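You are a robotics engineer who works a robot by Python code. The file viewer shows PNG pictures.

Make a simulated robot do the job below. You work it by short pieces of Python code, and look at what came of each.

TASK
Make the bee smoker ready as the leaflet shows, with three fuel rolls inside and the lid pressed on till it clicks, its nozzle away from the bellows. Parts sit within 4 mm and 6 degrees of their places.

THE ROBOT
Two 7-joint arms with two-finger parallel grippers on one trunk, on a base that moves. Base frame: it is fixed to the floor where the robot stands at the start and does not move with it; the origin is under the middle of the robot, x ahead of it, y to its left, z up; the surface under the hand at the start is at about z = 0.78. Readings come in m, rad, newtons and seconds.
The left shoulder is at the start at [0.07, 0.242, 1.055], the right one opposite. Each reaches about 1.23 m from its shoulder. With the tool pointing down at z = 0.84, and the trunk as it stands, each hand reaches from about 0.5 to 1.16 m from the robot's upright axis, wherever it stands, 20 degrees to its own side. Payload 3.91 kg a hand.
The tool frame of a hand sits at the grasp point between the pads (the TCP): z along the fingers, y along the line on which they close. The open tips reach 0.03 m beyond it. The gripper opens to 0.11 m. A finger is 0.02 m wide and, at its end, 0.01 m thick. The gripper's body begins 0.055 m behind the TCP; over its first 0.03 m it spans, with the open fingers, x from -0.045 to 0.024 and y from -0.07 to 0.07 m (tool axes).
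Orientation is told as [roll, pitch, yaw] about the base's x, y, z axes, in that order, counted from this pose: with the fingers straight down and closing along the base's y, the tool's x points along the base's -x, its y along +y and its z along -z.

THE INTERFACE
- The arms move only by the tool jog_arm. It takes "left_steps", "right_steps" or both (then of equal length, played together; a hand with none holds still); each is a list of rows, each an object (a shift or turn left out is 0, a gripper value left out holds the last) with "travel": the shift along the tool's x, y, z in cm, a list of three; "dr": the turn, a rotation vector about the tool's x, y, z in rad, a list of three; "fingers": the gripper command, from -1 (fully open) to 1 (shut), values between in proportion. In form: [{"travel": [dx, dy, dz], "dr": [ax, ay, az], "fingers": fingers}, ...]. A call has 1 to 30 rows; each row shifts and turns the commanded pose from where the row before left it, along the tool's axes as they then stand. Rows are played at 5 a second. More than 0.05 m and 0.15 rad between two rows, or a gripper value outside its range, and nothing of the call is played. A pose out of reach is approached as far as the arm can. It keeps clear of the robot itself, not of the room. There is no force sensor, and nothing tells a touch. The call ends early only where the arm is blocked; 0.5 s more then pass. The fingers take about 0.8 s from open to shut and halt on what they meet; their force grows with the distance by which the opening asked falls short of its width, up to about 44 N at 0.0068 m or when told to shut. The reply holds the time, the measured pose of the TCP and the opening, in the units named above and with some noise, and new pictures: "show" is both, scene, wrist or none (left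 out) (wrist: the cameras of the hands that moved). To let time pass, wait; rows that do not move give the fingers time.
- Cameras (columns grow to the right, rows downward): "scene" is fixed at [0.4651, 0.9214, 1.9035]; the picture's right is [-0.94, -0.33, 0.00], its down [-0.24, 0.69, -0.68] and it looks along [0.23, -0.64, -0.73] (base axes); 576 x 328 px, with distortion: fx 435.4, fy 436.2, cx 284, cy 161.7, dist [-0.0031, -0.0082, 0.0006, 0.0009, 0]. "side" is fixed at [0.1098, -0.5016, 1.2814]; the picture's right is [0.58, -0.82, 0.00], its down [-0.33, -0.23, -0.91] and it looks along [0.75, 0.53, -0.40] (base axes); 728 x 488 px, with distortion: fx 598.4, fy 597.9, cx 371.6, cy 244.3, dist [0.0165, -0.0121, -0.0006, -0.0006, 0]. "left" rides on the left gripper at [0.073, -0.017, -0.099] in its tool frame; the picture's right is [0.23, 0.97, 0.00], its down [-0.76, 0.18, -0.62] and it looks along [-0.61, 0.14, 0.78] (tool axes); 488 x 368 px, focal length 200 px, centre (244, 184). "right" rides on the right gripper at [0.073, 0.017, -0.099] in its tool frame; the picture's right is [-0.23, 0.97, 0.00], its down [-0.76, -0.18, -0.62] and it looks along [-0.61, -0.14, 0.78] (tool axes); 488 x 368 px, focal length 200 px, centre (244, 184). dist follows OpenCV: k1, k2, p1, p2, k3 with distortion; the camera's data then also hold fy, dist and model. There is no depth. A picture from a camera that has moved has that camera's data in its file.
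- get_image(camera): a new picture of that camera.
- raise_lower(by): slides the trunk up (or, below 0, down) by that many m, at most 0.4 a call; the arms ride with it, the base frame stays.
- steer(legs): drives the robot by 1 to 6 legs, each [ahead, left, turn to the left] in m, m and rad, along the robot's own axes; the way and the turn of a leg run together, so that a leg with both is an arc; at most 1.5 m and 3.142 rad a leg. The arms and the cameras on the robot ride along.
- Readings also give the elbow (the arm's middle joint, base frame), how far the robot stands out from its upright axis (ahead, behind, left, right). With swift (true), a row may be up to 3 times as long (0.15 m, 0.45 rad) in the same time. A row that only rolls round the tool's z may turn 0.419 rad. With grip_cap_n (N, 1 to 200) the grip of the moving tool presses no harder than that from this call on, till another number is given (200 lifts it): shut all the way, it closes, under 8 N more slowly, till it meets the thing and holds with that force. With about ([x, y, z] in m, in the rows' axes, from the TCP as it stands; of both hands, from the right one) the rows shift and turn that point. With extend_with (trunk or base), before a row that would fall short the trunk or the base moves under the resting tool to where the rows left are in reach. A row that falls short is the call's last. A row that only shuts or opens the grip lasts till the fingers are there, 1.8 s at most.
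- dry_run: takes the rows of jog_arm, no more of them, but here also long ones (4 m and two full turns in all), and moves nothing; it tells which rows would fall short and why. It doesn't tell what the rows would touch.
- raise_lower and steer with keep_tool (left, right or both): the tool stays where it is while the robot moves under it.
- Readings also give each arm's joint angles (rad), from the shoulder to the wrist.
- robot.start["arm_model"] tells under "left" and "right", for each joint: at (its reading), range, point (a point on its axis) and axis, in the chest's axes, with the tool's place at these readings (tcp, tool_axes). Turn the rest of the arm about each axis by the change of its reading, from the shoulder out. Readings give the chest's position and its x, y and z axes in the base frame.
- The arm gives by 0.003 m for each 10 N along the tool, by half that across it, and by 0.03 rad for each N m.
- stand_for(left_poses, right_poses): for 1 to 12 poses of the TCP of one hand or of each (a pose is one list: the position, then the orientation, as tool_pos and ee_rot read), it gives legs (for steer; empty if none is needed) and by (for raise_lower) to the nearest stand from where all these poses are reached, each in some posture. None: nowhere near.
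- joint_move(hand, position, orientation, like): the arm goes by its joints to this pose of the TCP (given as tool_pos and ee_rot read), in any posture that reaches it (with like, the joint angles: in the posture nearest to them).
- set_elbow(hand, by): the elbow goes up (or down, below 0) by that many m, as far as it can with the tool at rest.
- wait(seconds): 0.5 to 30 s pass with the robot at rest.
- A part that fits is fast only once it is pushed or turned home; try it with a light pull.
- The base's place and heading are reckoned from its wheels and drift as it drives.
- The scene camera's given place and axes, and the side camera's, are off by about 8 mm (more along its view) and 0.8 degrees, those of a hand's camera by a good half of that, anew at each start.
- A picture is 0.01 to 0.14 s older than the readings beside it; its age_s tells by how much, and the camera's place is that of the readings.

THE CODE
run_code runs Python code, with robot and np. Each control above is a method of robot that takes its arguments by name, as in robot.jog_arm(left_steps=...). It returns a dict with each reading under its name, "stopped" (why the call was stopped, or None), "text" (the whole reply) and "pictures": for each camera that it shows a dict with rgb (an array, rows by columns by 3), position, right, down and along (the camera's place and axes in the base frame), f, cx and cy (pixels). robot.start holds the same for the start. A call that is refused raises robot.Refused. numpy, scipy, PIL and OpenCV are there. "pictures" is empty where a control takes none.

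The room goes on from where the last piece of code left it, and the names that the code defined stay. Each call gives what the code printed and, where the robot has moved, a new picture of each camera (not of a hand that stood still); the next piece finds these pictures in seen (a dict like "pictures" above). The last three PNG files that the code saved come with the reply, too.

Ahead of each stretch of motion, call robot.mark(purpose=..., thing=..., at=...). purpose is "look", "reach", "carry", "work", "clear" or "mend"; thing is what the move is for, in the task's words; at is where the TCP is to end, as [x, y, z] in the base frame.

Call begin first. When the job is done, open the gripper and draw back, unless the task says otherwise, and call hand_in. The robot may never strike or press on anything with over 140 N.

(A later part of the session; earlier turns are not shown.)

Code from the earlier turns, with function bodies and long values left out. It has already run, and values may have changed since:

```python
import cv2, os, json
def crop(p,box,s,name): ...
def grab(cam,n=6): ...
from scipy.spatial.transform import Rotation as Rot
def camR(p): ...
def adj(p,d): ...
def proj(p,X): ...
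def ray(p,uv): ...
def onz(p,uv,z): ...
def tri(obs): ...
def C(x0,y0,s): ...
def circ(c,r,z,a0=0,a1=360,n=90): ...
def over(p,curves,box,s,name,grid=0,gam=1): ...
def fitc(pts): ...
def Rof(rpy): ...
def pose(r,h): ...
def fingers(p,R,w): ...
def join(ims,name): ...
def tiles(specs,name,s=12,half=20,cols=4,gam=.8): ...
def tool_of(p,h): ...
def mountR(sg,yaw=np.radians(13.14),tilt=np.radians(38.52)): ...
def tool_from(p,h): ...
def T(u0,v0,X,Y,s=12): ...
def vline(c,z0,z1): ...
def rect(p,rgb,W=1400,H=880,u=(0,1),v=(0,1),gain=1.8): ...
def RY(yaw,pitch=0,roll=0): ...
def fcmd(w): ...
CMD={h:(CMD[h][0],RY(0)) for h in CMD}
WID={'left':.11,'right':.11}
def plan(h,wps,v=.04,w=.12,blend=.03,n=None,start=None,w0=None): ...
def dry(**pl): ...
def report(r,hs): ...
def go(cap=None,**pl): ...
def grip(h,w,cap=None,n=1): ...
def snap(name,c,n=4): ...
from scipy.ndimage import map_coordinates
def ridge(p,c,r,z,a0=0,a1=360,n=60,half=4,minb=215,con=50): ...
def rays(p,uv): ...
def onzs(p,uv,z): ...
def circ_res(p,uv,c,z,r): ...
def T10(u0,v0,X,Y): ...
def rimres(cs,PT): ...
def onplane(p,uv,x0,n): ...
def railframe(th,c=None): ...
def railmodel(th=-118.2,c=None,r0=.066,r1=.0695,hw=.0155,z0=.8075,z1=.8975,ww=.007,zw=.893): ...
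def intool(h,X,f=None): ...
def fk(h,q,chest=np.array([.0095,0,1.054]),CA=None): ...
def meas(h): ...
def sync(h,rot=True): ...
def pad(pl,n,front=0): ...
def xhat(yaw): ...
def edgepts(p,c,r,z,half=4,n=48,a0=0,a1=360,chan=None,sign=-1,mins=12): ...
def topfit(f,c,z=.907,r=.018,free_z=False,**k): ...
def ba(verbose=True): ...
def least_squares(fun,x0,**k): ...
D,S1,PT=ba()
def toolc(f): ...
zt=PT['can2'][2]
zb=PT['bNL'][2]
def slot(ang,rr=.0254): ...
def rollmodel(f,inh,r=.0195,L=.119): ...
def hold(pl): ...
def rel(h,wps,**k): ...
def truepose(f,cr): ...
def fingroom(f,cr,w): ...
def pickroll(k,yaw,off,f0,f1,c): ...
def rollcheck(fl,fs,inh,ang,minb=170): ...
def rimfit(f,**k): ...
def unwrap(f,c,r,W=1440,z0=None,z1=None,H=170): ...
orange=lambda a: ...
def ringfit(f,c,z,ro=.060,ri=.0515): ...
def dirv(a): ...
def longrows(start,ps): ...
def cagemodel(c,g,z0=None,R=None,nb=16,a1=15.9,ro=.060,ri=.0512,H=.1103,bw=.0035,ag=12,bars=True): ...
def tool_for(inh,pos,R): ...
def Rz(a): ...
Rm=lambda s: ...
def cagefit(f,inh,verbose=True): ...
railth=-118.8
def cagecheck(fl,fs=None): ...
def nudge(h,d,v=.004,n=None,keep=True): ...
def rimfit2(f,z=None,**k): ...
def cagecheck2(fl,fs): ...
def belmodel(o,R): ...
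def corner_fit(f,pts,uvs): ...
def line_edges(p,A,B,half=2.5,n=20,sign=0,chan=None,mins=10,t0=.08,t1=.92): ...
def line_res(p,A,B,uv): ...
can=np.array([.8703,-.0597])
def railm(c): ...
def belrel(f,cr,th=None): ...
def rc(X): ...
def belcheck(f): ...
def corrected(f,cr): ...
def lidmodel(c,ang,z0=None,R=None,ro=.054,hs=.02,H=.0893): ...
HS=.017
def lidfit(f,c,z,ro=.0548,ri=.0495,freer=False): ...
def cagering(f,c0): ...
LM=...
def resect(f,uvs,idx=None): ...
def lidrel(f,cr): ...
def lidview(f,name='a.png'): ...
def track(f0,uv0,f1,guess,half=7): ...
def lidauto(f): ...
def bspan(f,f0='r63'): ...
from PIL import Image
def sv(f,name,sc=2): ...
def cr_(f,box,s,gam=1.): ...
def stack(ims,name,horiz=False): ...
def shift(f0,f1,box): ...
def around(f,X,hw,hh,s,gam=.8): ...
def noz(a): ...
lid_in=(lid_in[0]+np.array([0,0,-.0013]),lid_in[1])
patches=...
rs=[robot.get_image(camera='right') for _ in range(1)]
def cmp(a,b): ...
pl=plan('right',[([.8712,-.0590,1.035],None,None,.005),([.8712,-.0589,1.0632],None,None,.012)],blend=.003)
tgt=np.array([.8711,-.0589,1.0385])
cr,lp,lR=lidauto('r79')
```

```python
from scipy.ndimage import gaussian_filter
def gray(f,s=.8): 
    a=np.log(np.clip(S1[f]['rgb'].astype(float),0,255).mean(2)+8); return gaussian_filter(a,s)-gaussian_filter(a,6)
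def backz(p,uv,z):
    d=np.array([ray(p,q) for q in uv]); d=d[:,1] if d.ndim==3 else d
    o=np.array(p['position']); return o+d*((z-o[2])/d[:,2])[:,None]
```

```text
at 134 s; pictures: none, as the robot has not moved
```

```python
def poly_pts(poly,step=1):
    m=np.zeros((368,488),np.uint8); cv2.fillPoly(m,[np.array(poly,np.int32)],1); y,x=np.nonzero(m[::step,::step]); return np.c_[x*step+.5,y*step+.5]
f0='r74'; p0_=S1[f0]
world=[(poly_pts([(328,3),(480,3),(482,70),(440,150),(305,160),(305,60),(328,45)]),zb),
       (poly_pts([(305,168),(432,160),(415,200),(318,208)]),zb-.01),
       (poly_pts([(122,3),(165,3),(170,90),(165,140),(150,85)]),zb-.01)]
smok=[(poly_pts([(166,2),(200,2),(322,17),(322,35),(280,30),(166,17)]),.9375),
      (poly_pts([(186,66),(200,45),(228,33),(228,50),(205,56)]),.904),(poly_pts([(254,37),(275,45),(290,75),(272,58),(254,52)]),.904)]
def reg(f,regs,dof=6,init=None):
    X=np.vstack([onzs(p0_,uv,z) for uv,z in regs]); uv0=np.vstack([uv for uv,z in regs]); p=dict(S1[f]); 
    for k_ in ('position','right','down','along'): p[k_]=p0_[k_]
    q=np.zeros(6) if init is None else init.copy()
    for sg in (2.5,1.4,.8):
        g0,g1=gray(f0,sg),gray(f,sg); a=map_coordinates(g0,[uv0[:,1]-.5,uv0[:,0]-.5],order=3)
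        from scipy.ndimage import spline_filter
        sp=spline_filter(g1,3); piv=np.array([can[0],can[1],zt])
        def res(x):
            y=x if dof==6 else np.r_[x[:3],q[3],q[4],x[3]]
            Y=(X-piv)@Rot.from_rotvec(y[3:]).as_matrix().T+piv+y[:3]; u_=proj(p,Y)
            return map_coordinates(sp,[u_[:,1]-.5,u_[:,0]-.5],order=3,prefilter=False,mode='nearest')-a
        x0=q if dof==6 else np.r_[q[:3],q[5]]
        s=least_squares(res,x0,loss='soft_l1',f_scale=.02,x_scale=1e-3,diff_step=None,max_nfev=30)
        q=s.x if dof==6 else np.r_[s.x[:3],q[3],q[4],s.x[3]]
    return q
import io,contextlib
for f,F in (('r62',0),('r63',17),('r64',36),('r69',55),('r73',60),('r75',-4),('r76',-7),('r77',0),('r70',0)):
    qw=reg(f,world); qs_=reg(f,smok,4,qw)
    with contextlib.redirect_stdout(io.StringIO()):
        tp,tR=toolc(f); lp_=tp+tR@lid_in[0]; ql=lidfit(f,lp_+[0,0,HS],lp_[2]+HS,.0544,.0497)
    sl=1000*(ql[2]-lp_[2]-HS)
    print(f,F,'N  cam over world %.2f  over smoker %.2f  slip %.2f -> lid vs world %.2f  vs smoker %.2f'%(-1000*qw[2],-1000*qs_[2],sl,-1000*qw[2]+sl-.17,-1000*qs_[2]+sl-.17),'xy',np.round(1000*qw[:2],2),np.round(1000*qs_[:2],2),'rot',np.round(np.degrees(qw[3:]),2),round(np.degrees(qs_[5]),2))
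```

```text
r62 0 N  cam over world 4.97  over smoker 6.99  slip -1.28 -> lid vs world 3.52  vs smoker 5.54 xy [ 0.18 -0.37] [ 0.28 -0.01] rot [ 0.06 -0.15 -1.04] -1.14
r63 17 N  cam over world 1.17  over smoker 2.93  slip -1.26 -> lid vs world -0.26  vs smoker 1.50 xy [1.21 3.2 ] [0.17 0.45] rot [-0.55  0.11 -0.67] -1.14
r64 36 N  cam over world 0.63  over smoker 2.06  slip -1.30 -> lid vs world -0.84  vs smoker 0.58 xy [1.42 3.58] [0.02 0.2 ] rot [-0.64  0.14 -0.62] -1.08
r69 55 N  cam over world -0.92  over smoker 1.03  slip 0.02 -> lid vs world -1.07  vs smoker 0.88 xy [1.2  2.93] [-0.21  0.  ] rot [-0.68  0.22 -0.45] -0.78
r73 60 N  cam over world -0.94  over smoker 0.07  slip 0.22 -> lid vs world -0.89  vs smoker 0.12 xy [0.17 0.19] [-0.06  0.04] rot [-0.11 -0.01  0.03] 0.01
r75 -4 N  cam over world -0.71  over smoker 0.15  slip 0.16 -> lid vs world -0.72  vs smoker 0.14 xy [-0.03  0.07] [-0.04  0.04] rot [-0.12 -0.07 -0.03] 0.01
r76 -7 N  cam over world -1.03  over smoker 0.00  slip 0.18 -> lid vs world -1.02  vs smoker 0.01 xy [-0.81  0.26] [-0.08  0.07] rot [-0.11 -0.28 -0.03] 0.02
r77 0 N  cam over world 1.76  over smoker 3.63  slip 0.18 -> lid vs world 1.76  vs smoker 3.64 xy [-0.2  -0.72] [0.64 0.16] rot [ 0.28 -0.19 -0.14] -0.05
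r70 0 N  cam over world 2.88  over smoker 4.73  slip 0.03 -> lid vs world 2.74  vs smoker 4.59 xy [1.63 0.87] [ 0.86 -0.34] rot [-0.26  0.13 -0.81] -0.8
at 134 s; pictures: none, as the robot has not moved
```

```python
robot.mark(purpose='work',thing='lid',at=[.8711,-.0587,1.0208])
pl=plan('right',[([.8712,-.0586,1.034],None,None,.003),([.8712,-.0586,1.009],None,None,.0035)],n=10,blend=.002)
r=go(right=hold(pl))
snap('r80','right',8)
r=go(right=hold(plan('right',[([.8712,-.0586,1.0025],None,None,.003)],n=3)))
snap('r81','right',12)
for f in ('r80','r81'):
    cr,lp,lR=lidauto(f); bspan(f,'r74')
bspan('r81','r80'); cmp('r80','r81')
for f in ('r80','r81'):
    qs_=reg(f,smok,4); print(f,'cam over smoker vs r74 %.2f'%(-1000*qs_[2]),np.round(1000*qs_[:2],2),round(np.degrees(qs_[5]),2))
```

```text
t 136.1 stopped None chest [0.0096, 0.0017, 1.0547]
right pos [ 0.8719 -0.0588  1.0205] err mm [ 0.7 -0.2 11.5] rot err deg [-0.08 -0.   -0.  ] w 0.0366 q [1.965, 0.443, -1.868, 1.449, -1.213, 1.496, 2.686] elbow [0.5365, -0.4418, 1.2381]
r80 tool from cam [ 0.871  -0.058   1.0212] err mm [-0.2  0.6 12.2] [-0.05 -0.   -0.04]
t 136.9 stopped None chest [0.0069, 0.0013, 1.0558]
right pos [ 0.872  -0.0587  1.0204] err mm [ 0.8 -0.1 17.9] rot err deg [-0.08 -0.   -0.  ] w 0.0366 q [1.962, 0.442, -1.868, 1.443, -1.213, 1.496, 2.683] elbow [0.5407, -0.4428, 1.2362]
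r81 tool from cam [ 0.8712 -0.0579  1.0212] err mm [-0.   0.7 18.7] [-0.08  0.01 -0.06]
shift [ 0.52  0.59 -0.43] res px [ 0.1 -0.4 -0.1 -0.  -0.8  0.3  0.8  0.3]
r80 lid [ 0.8709 -0.0591  0.9432  0.0544  0.0497] 81 79 0.17
lid bottom rel mm [  0.25   0.21 -12.23] seen dev [-0.15 -0.17  0.17] axis [-0.      0.0008  1.    ] nozzle 60.56024571056247
r80 camera height change vs r74 mm 0.1 [[0.14, 0.17], [0.05, 0.26], [0.03, 0.05], [0.01, 0.12]]
shift [ 0.61  0.64 -0.34] res px [ 0.2 -0.3 -0.1 -0.1 -0.8  0.3  0.7  0.3]
r81 lid [ 0.871  -0.059   0.9432  0.0544  0.0497] 82 79 0.15
lid bottom rel mm [  0.33   0.25 -12.36] seen dev [-0.22 -0.16  0.21] axis [0.0002 0.0014 1.    ] nozzle 60.542056151579445
r81 camera height change vs r74 mm -0.04 [[0.14, 0.05], [0.16, 0.19], [0.08, 0.02], [0.08, 0.05]]
r81 camera height change vs r80 mm -0.13 [[-0.0, -0.13], [0.09, -0.06], [0.06, -0.03], [0.13, -0.07]]
r80 r81 leafletfoot 0.00,0.01 | boardcorner 0.03,-0.02 | board 0.02,-0.06 | jug -0.03,-0.05 | belL 0.04,-0.08 | belR 0.17,-0.12 | chan 0.05,-0.08 | cageL 0.08,-0.05 | lid 0.02,-0.01
r80 cam over smoker vs r74 0.24 [0.03 0.08] -0.04
r81 cam over smoker vs r74 0.15 [-0.03  0.07] -0.02
at 137 s; pictures: scene, right, side
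```

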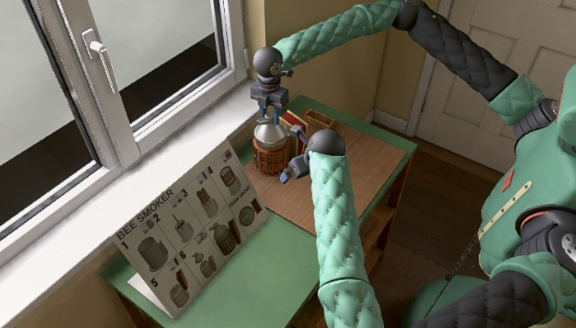

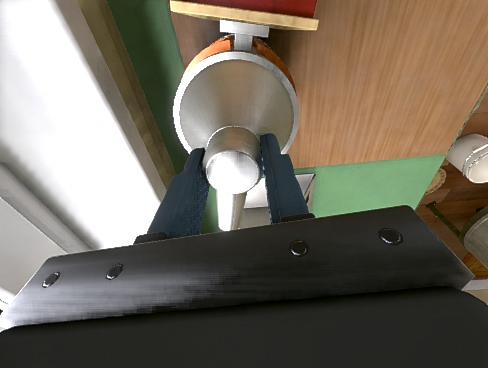

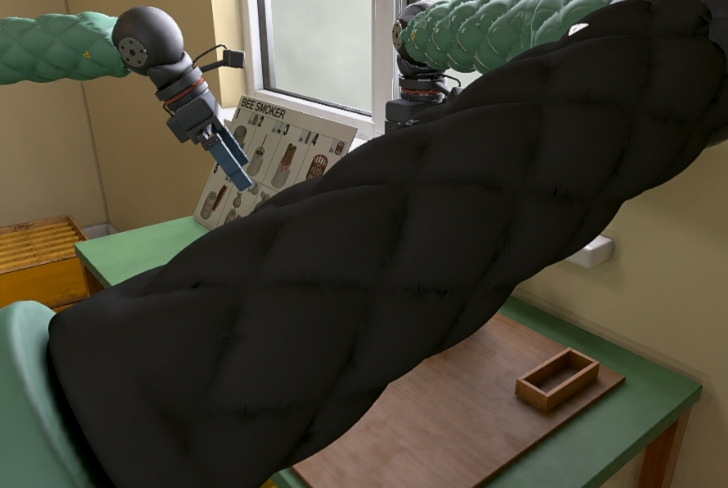

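```python
robot.mark(purpose='work',thing='lid',at=[.8712,-.0587,1.0232])
r=go(right=hold(plan('right',[([.8712,-.0587,1.0200],None,None,.0035),([.8712,-.0587,1.0232],None,None,.0009)],n=10,blend=.001)))
snap('r82','right',16); cr,lp,lR=lidauto('r82'); bspan('r82','r81'); cmp('r81','r82')
qs_=reg('r82',smok,4); print('cam over smoker vs r74 %.2f'%(-1000*qs_[2]),np.round(1000*qs_[:2],2),round(np.degrees(qs_[5]),2))
```

```text
t 139.0 stopped None chest [0.0108, 0.0019, 1.0546]
right pos [ 0.872  -0.0588  1.0205] err mm [ 0.8 -0.1 -2.7] rot err deg [-0.08 -0.   -0.  ] w 0.0366 q [1.969, 0.447, -1.864, 1.456, -1.213, 1.497, 2.69] elbow [0.5384, -0.4454, 1.2356]
r82 tool from cam [ 0.8711 -0.0579  1.0213] err mm [-0.1  0.8 -1.9] [-0.04  0.03 -0.05]
shift [ 0.46  0.67 -0.15] res px [ 0.2 -0.3 -0.2 -0.1 -0.8  0.3  0.8  0.3]
r82 lid [ 0.8709 -0.0589  0.9434  0.0544  0.0497] 80 77 0.14
lid bottom rel mm [  0.33   0.25 -12.41] seen dev [-0.21 -0.14  0.21] axis [0.0004 0.0007 1.    ] nozzle 60.54666996253321
r82 camera height change vs r81 mm 0.07 [[-0.03, -0.0], [-0.08, -0.02], [-0.02, -0.01], [-0.06, -0.03]]
r81 r82 leafletfoot 0.00,-0.04 | boardcorner -0.08,-0.15 | board -0.08,-0.19 | jug -0.26,-0.15 | belL -0.05,-0.00 | belR -0.08,-0.03 | chan -0.02,-0.01 | cageL -0.01,-0.01 | lid -0.01,0.03
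cam over smoker vs r74 0.11 [-0.03  0.06] -0.01
at 139 s; pictures: scene, side
```

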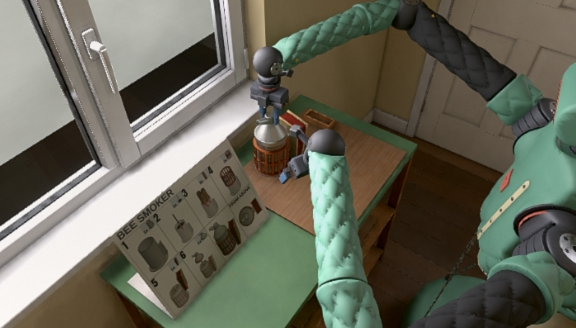

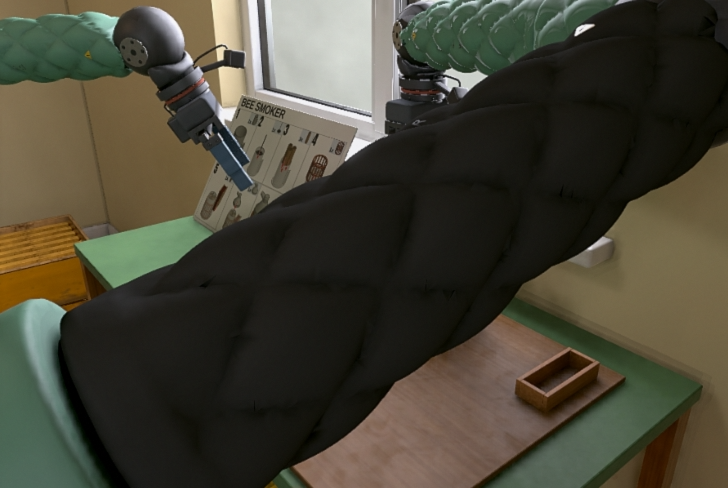

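```python
end=np.array([.76,-.23,1.12])
robot.mark(purpose='clear',thing='lid',at=end.tolist())
WID['right']=.0
p_=CMD['right'][0]
R_=CMD['right'][1]
rows=[dict(travel=(100*R_.T@np.array([0,0,-.0012])).tolist(),dr=[0,0,0],fingers=1.)]+[dict(travel=[0,0,0],dr=[0,0,0],fingers=fcmd(.07)) for _ in range(4)]
p1=p_+[0,0,-.0012]
Rend=Rot.from_euler('z',-12,degrees=True).as_matrix()@R_
pl=plan('right',[(p1+[0,0,.06],None,.08,.02),(end,Rend,.09,.04)],start=(p1,R_),w0=.07,blend=.02)
pl['rows']=rows+pl['rows']; print(len(pl['rows']))
d=robot.dry_run(right_steps=pl['rows']); print(d['text'][:400])
```

```text
15
every row is in reach
at 139 s; pictures: scene, side
```

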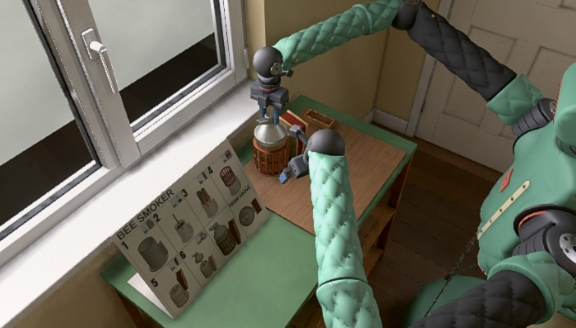

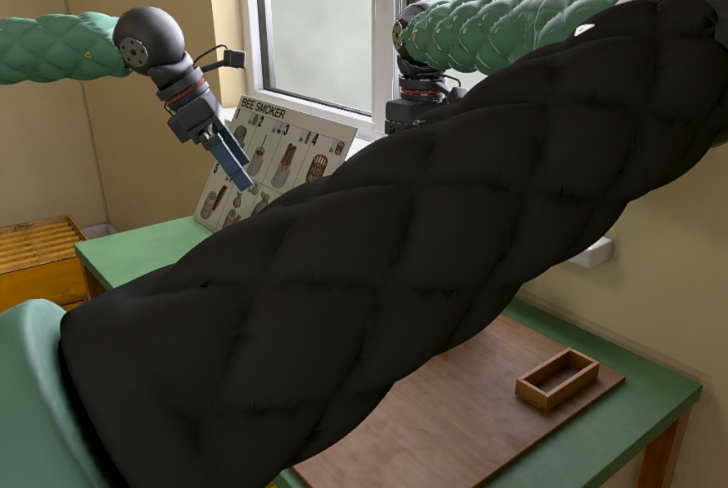

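```python
pl['rows']=pl['rows'][:3]+pl['rows'][5:]
robot.mark(purpose='clear',thing='lid',at=end.tolist())
r=go(right=pl)
snap('r83','right',8); snap('s83','side',8); snap('c83','scene',12); snap('l83','left',8)
sv('r83','a.png',2); sv('s83','b.png',2)
uv=proj(S1['c83'],np.array([[can[0],can[1],zt]]))[0]; x0,y0=int(uv[0]-40),int(uv[1]-40)
cr_('c83',(x0,y0,x0+95,y0+90),10,.8).save('c.png')
```

```text
t 142.9 stopped None chest [0.0098, -0.0007, 1.0544]
right pos [ 0.7606 -0.2277  1.1183] err mm [ 0.6  2.3 -1.7] rot err deg [-0.1  -0.04 -0.15] w 0.0928 q [2.168, 0.782, -1.883, 1.745, -1.155, 1.614, 2.864] elbow [0.4135, -0.5991, 1.2757]
r83 tool from cam [ 0.7604 -0.2279  1.1191] err mm [ 0.4  2.1 -0.9] [-0.07 -0.22 -0.11]
l83 tool from cam [0.6895 0.15   1.0402] err mm [-0.5  0.   0.2] [-0.09  0.61  0.02]
at 143 s; pictures: scene, right, side, a.png, b.png, c.png
```

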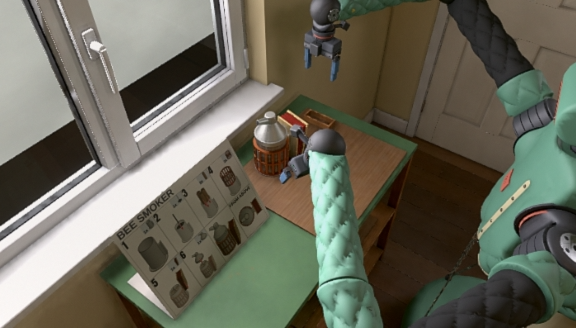

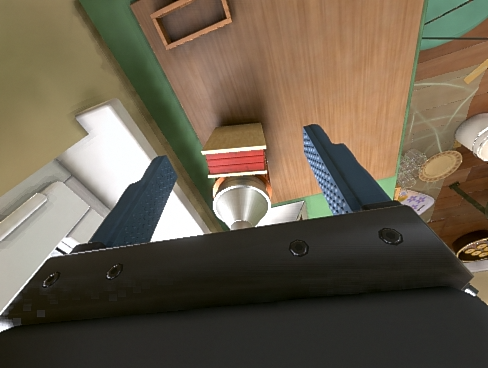

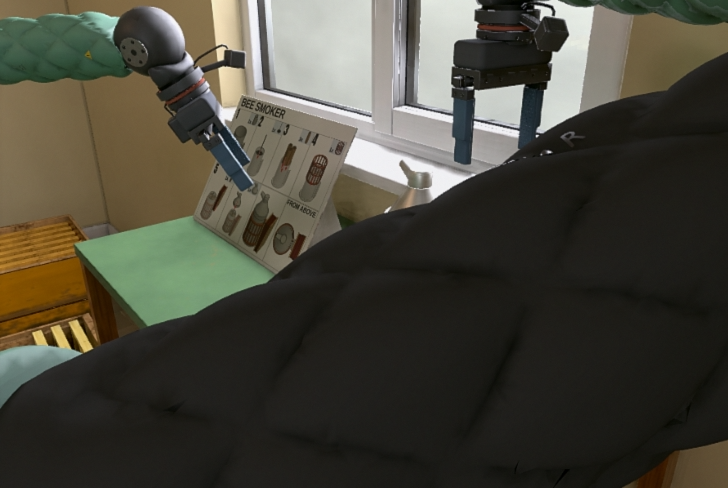

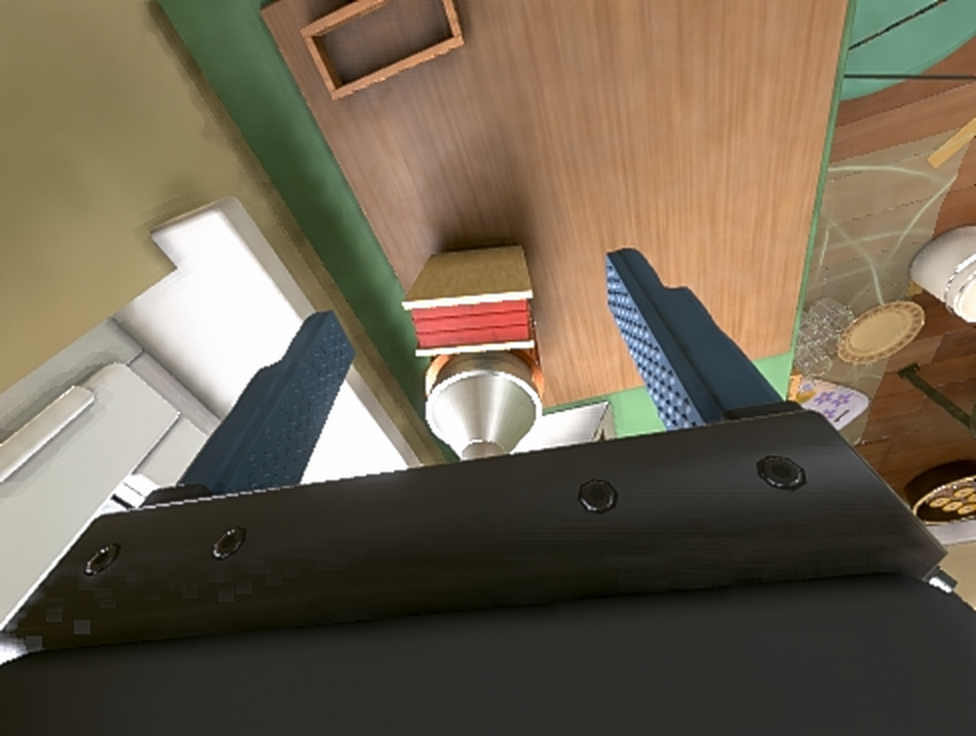

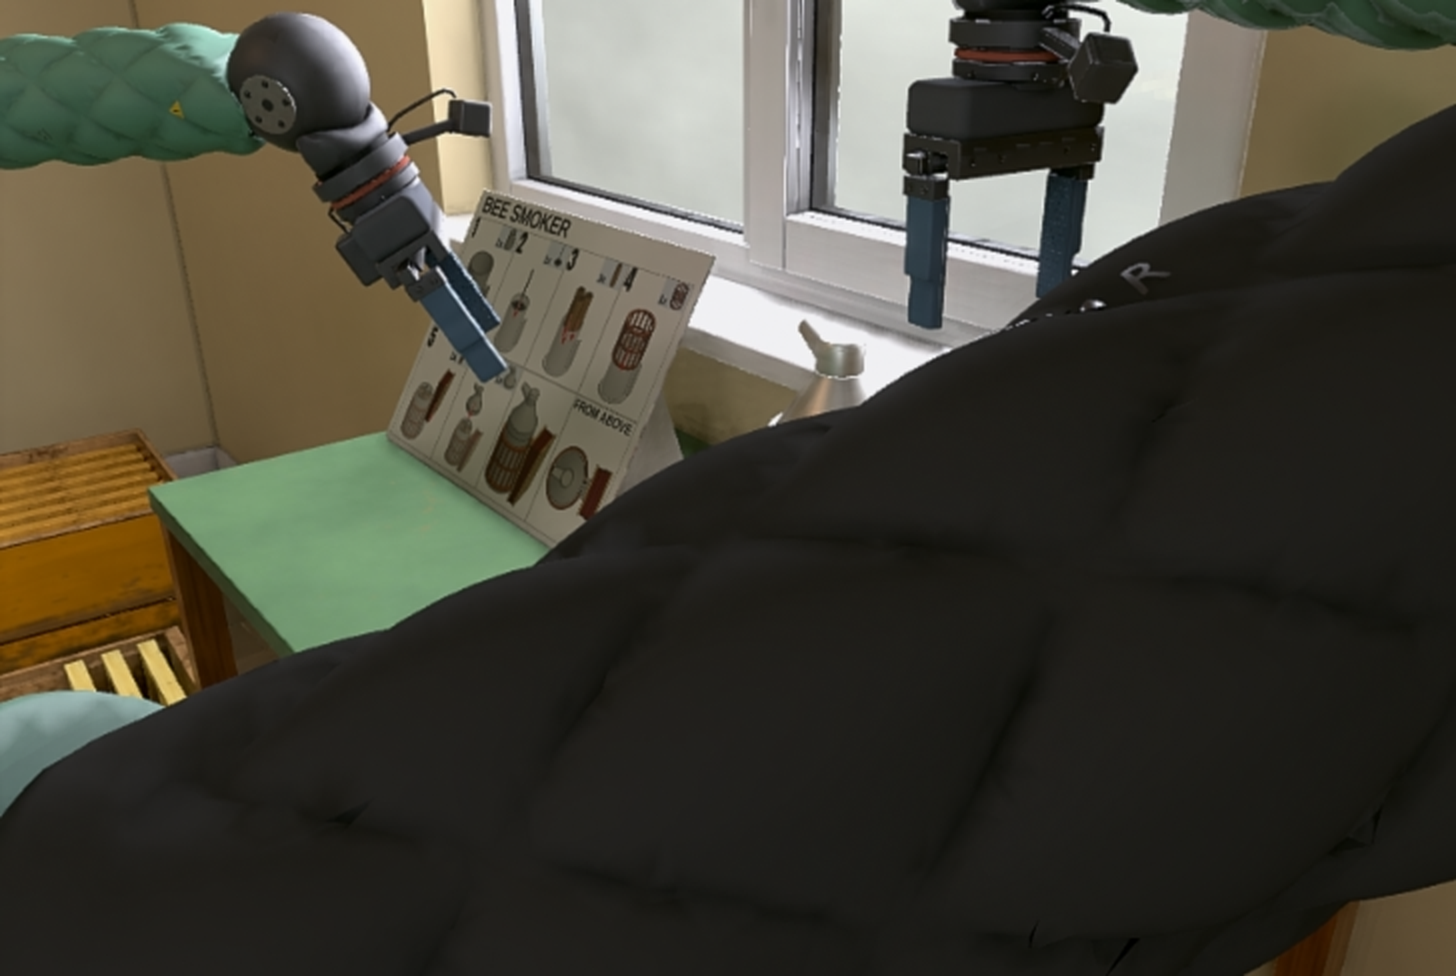

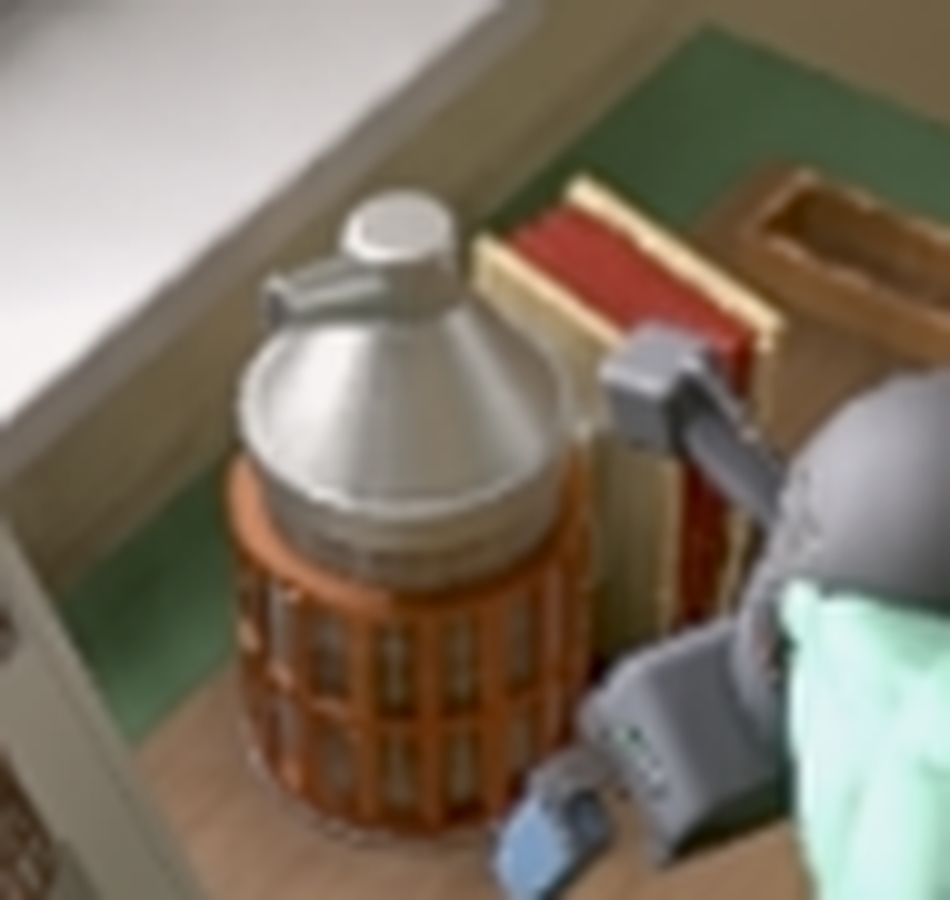

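```python
cc=np.array([.8709,-.0590]); zl=zt-.0123
Ll=lidmodel(cc,61.3,z0=zl,hs=.017)
uv=proj(S1['s83'],np.array([[cc[0],cc[1],zl+.06]]))[0]; x0,y0=int(uv[0]-45),int(uv[1]-35)
over(S1['s83'],Ll,(x0,y0,x0+90,y0+65),9,'t1.png')
uv=proj(S1['r83'],np.array([[cc[0],cc[1],zt]]))[0]; x0,y0=int(uv[0]-50),int(uv[1]-80)
over(S1['r83'],Ll[1:4]+[x[None] for x in LM[:2]],(x0,y0,x0+100,y0+115),7,'t2.png')
stack([Image.open('t1.png'),Image.open('t2.png')],'a.png',True); os.remove('t1.png'); os.remove('t2.png')
print(LM)
o_,u_,v_=railframe(railth,None); print('bellows inner top corners (radial, lateral, height) mm',[np.round(1000*np.array([(x-o_)@u_,(x-o_)@v_,x[2]-zb]),1) for x in LM[:2]])
# leaflet final picture
im=rect(S1['l83'],np.clip(S1['l83']['rgb'],0,255).astype(np.uint8),W=1400,H=900,u=(.49,1),v=(.54,1),gain=1.5); im.save('b.png')
```

```text
[[ 0.8795 -0.1465  0.938 ]
 [ 0.7925 -0.0986  0.938 ]
 [ 0.8532 -0.1169  0.904 ]
 [ 0.8313 -0.1049  0.904 ]
 [ 0.8537 -0.1069  0.892 ]
 [ 0.8404 -0.0996  0.892 ]]
bellows inner top corners (radial, lateral, height) mm [array([ 71.6,  49.9, 150.3]), array([ 71.6, -49.4, 150.3])]
at 143 s; pictures: a.png, b.png
```

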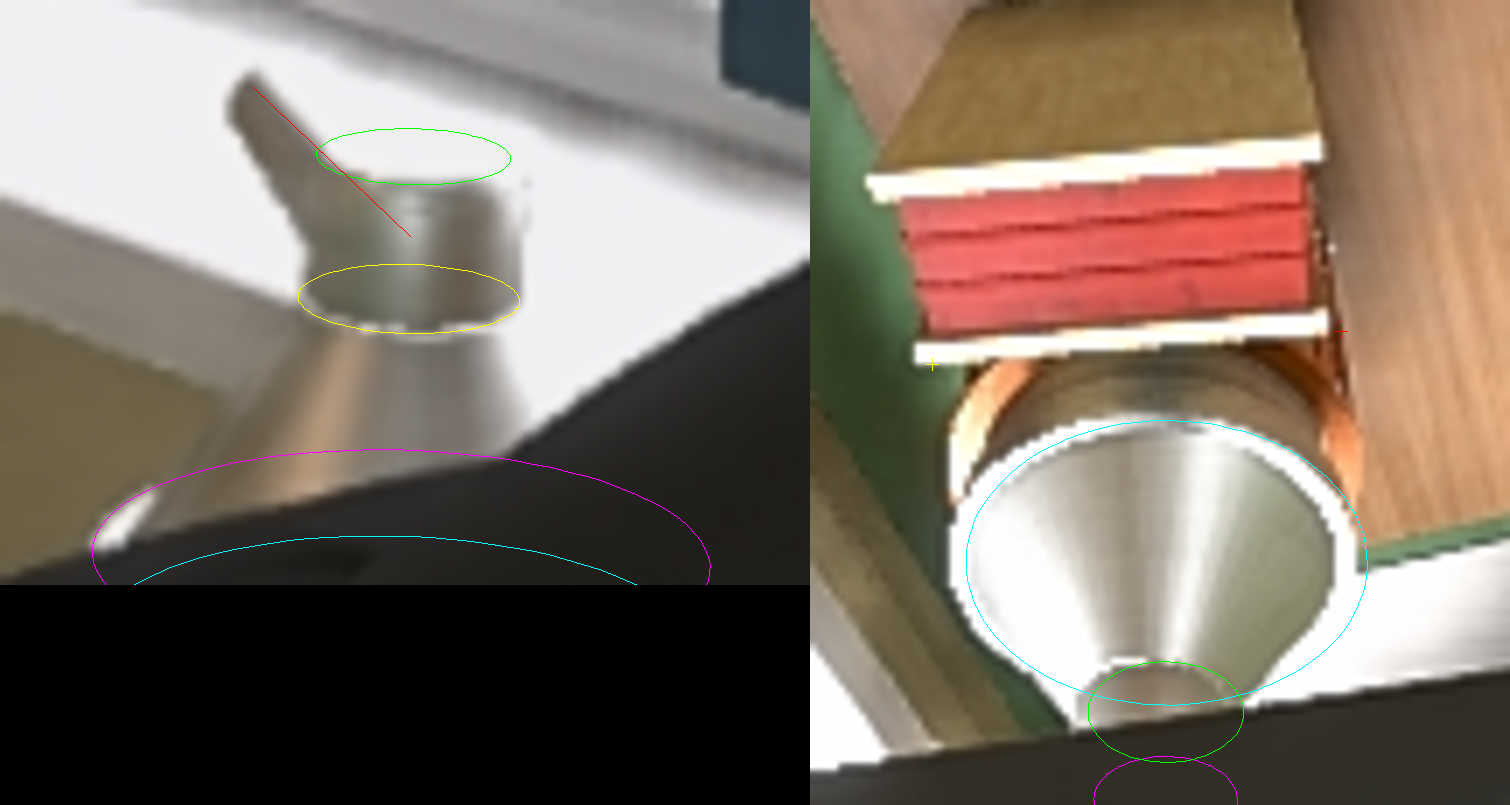

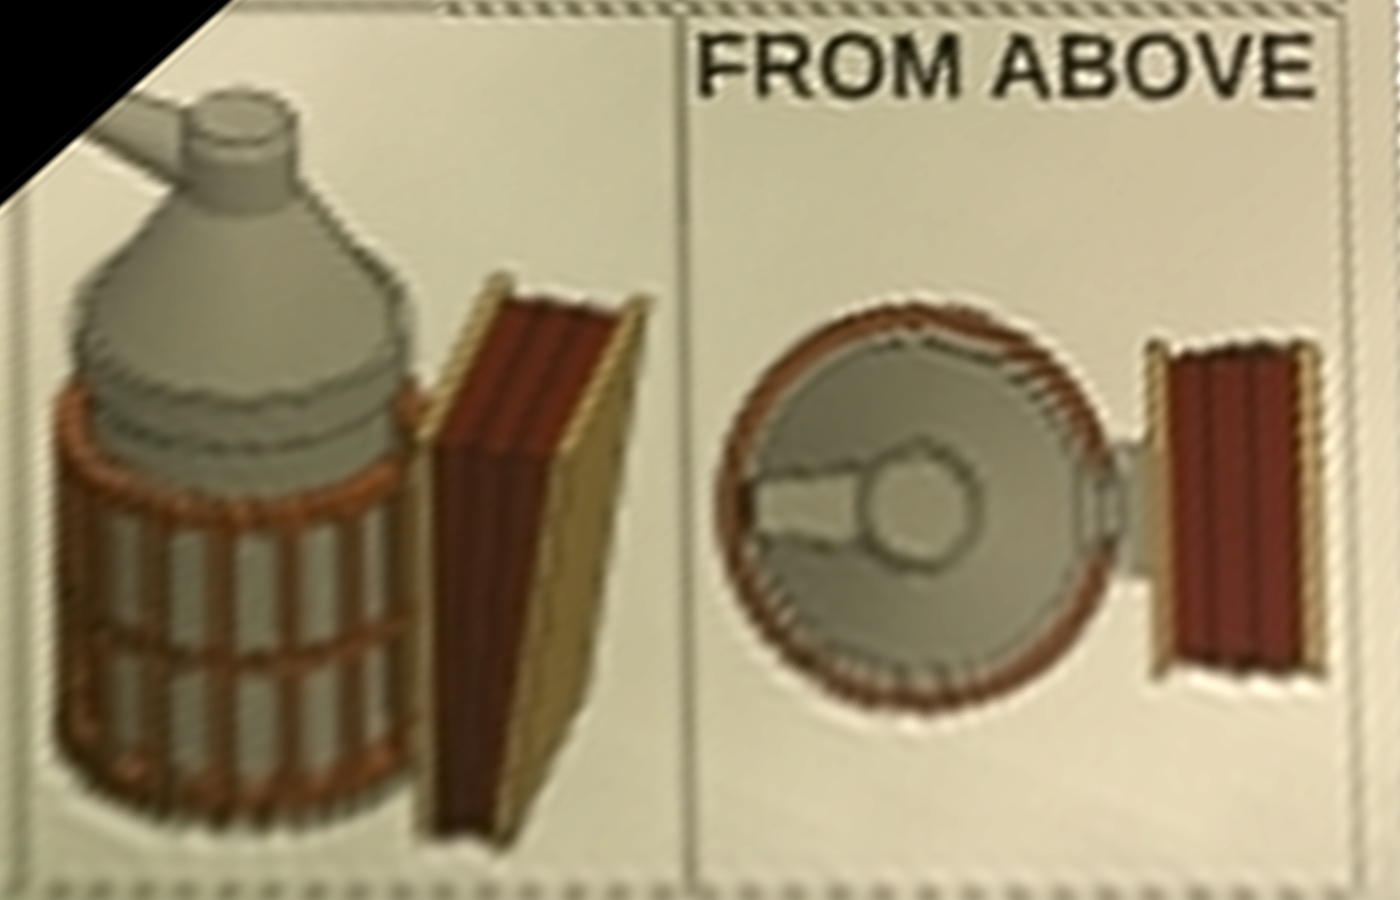

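Request:
hand_in()

```text
Handed in.
```

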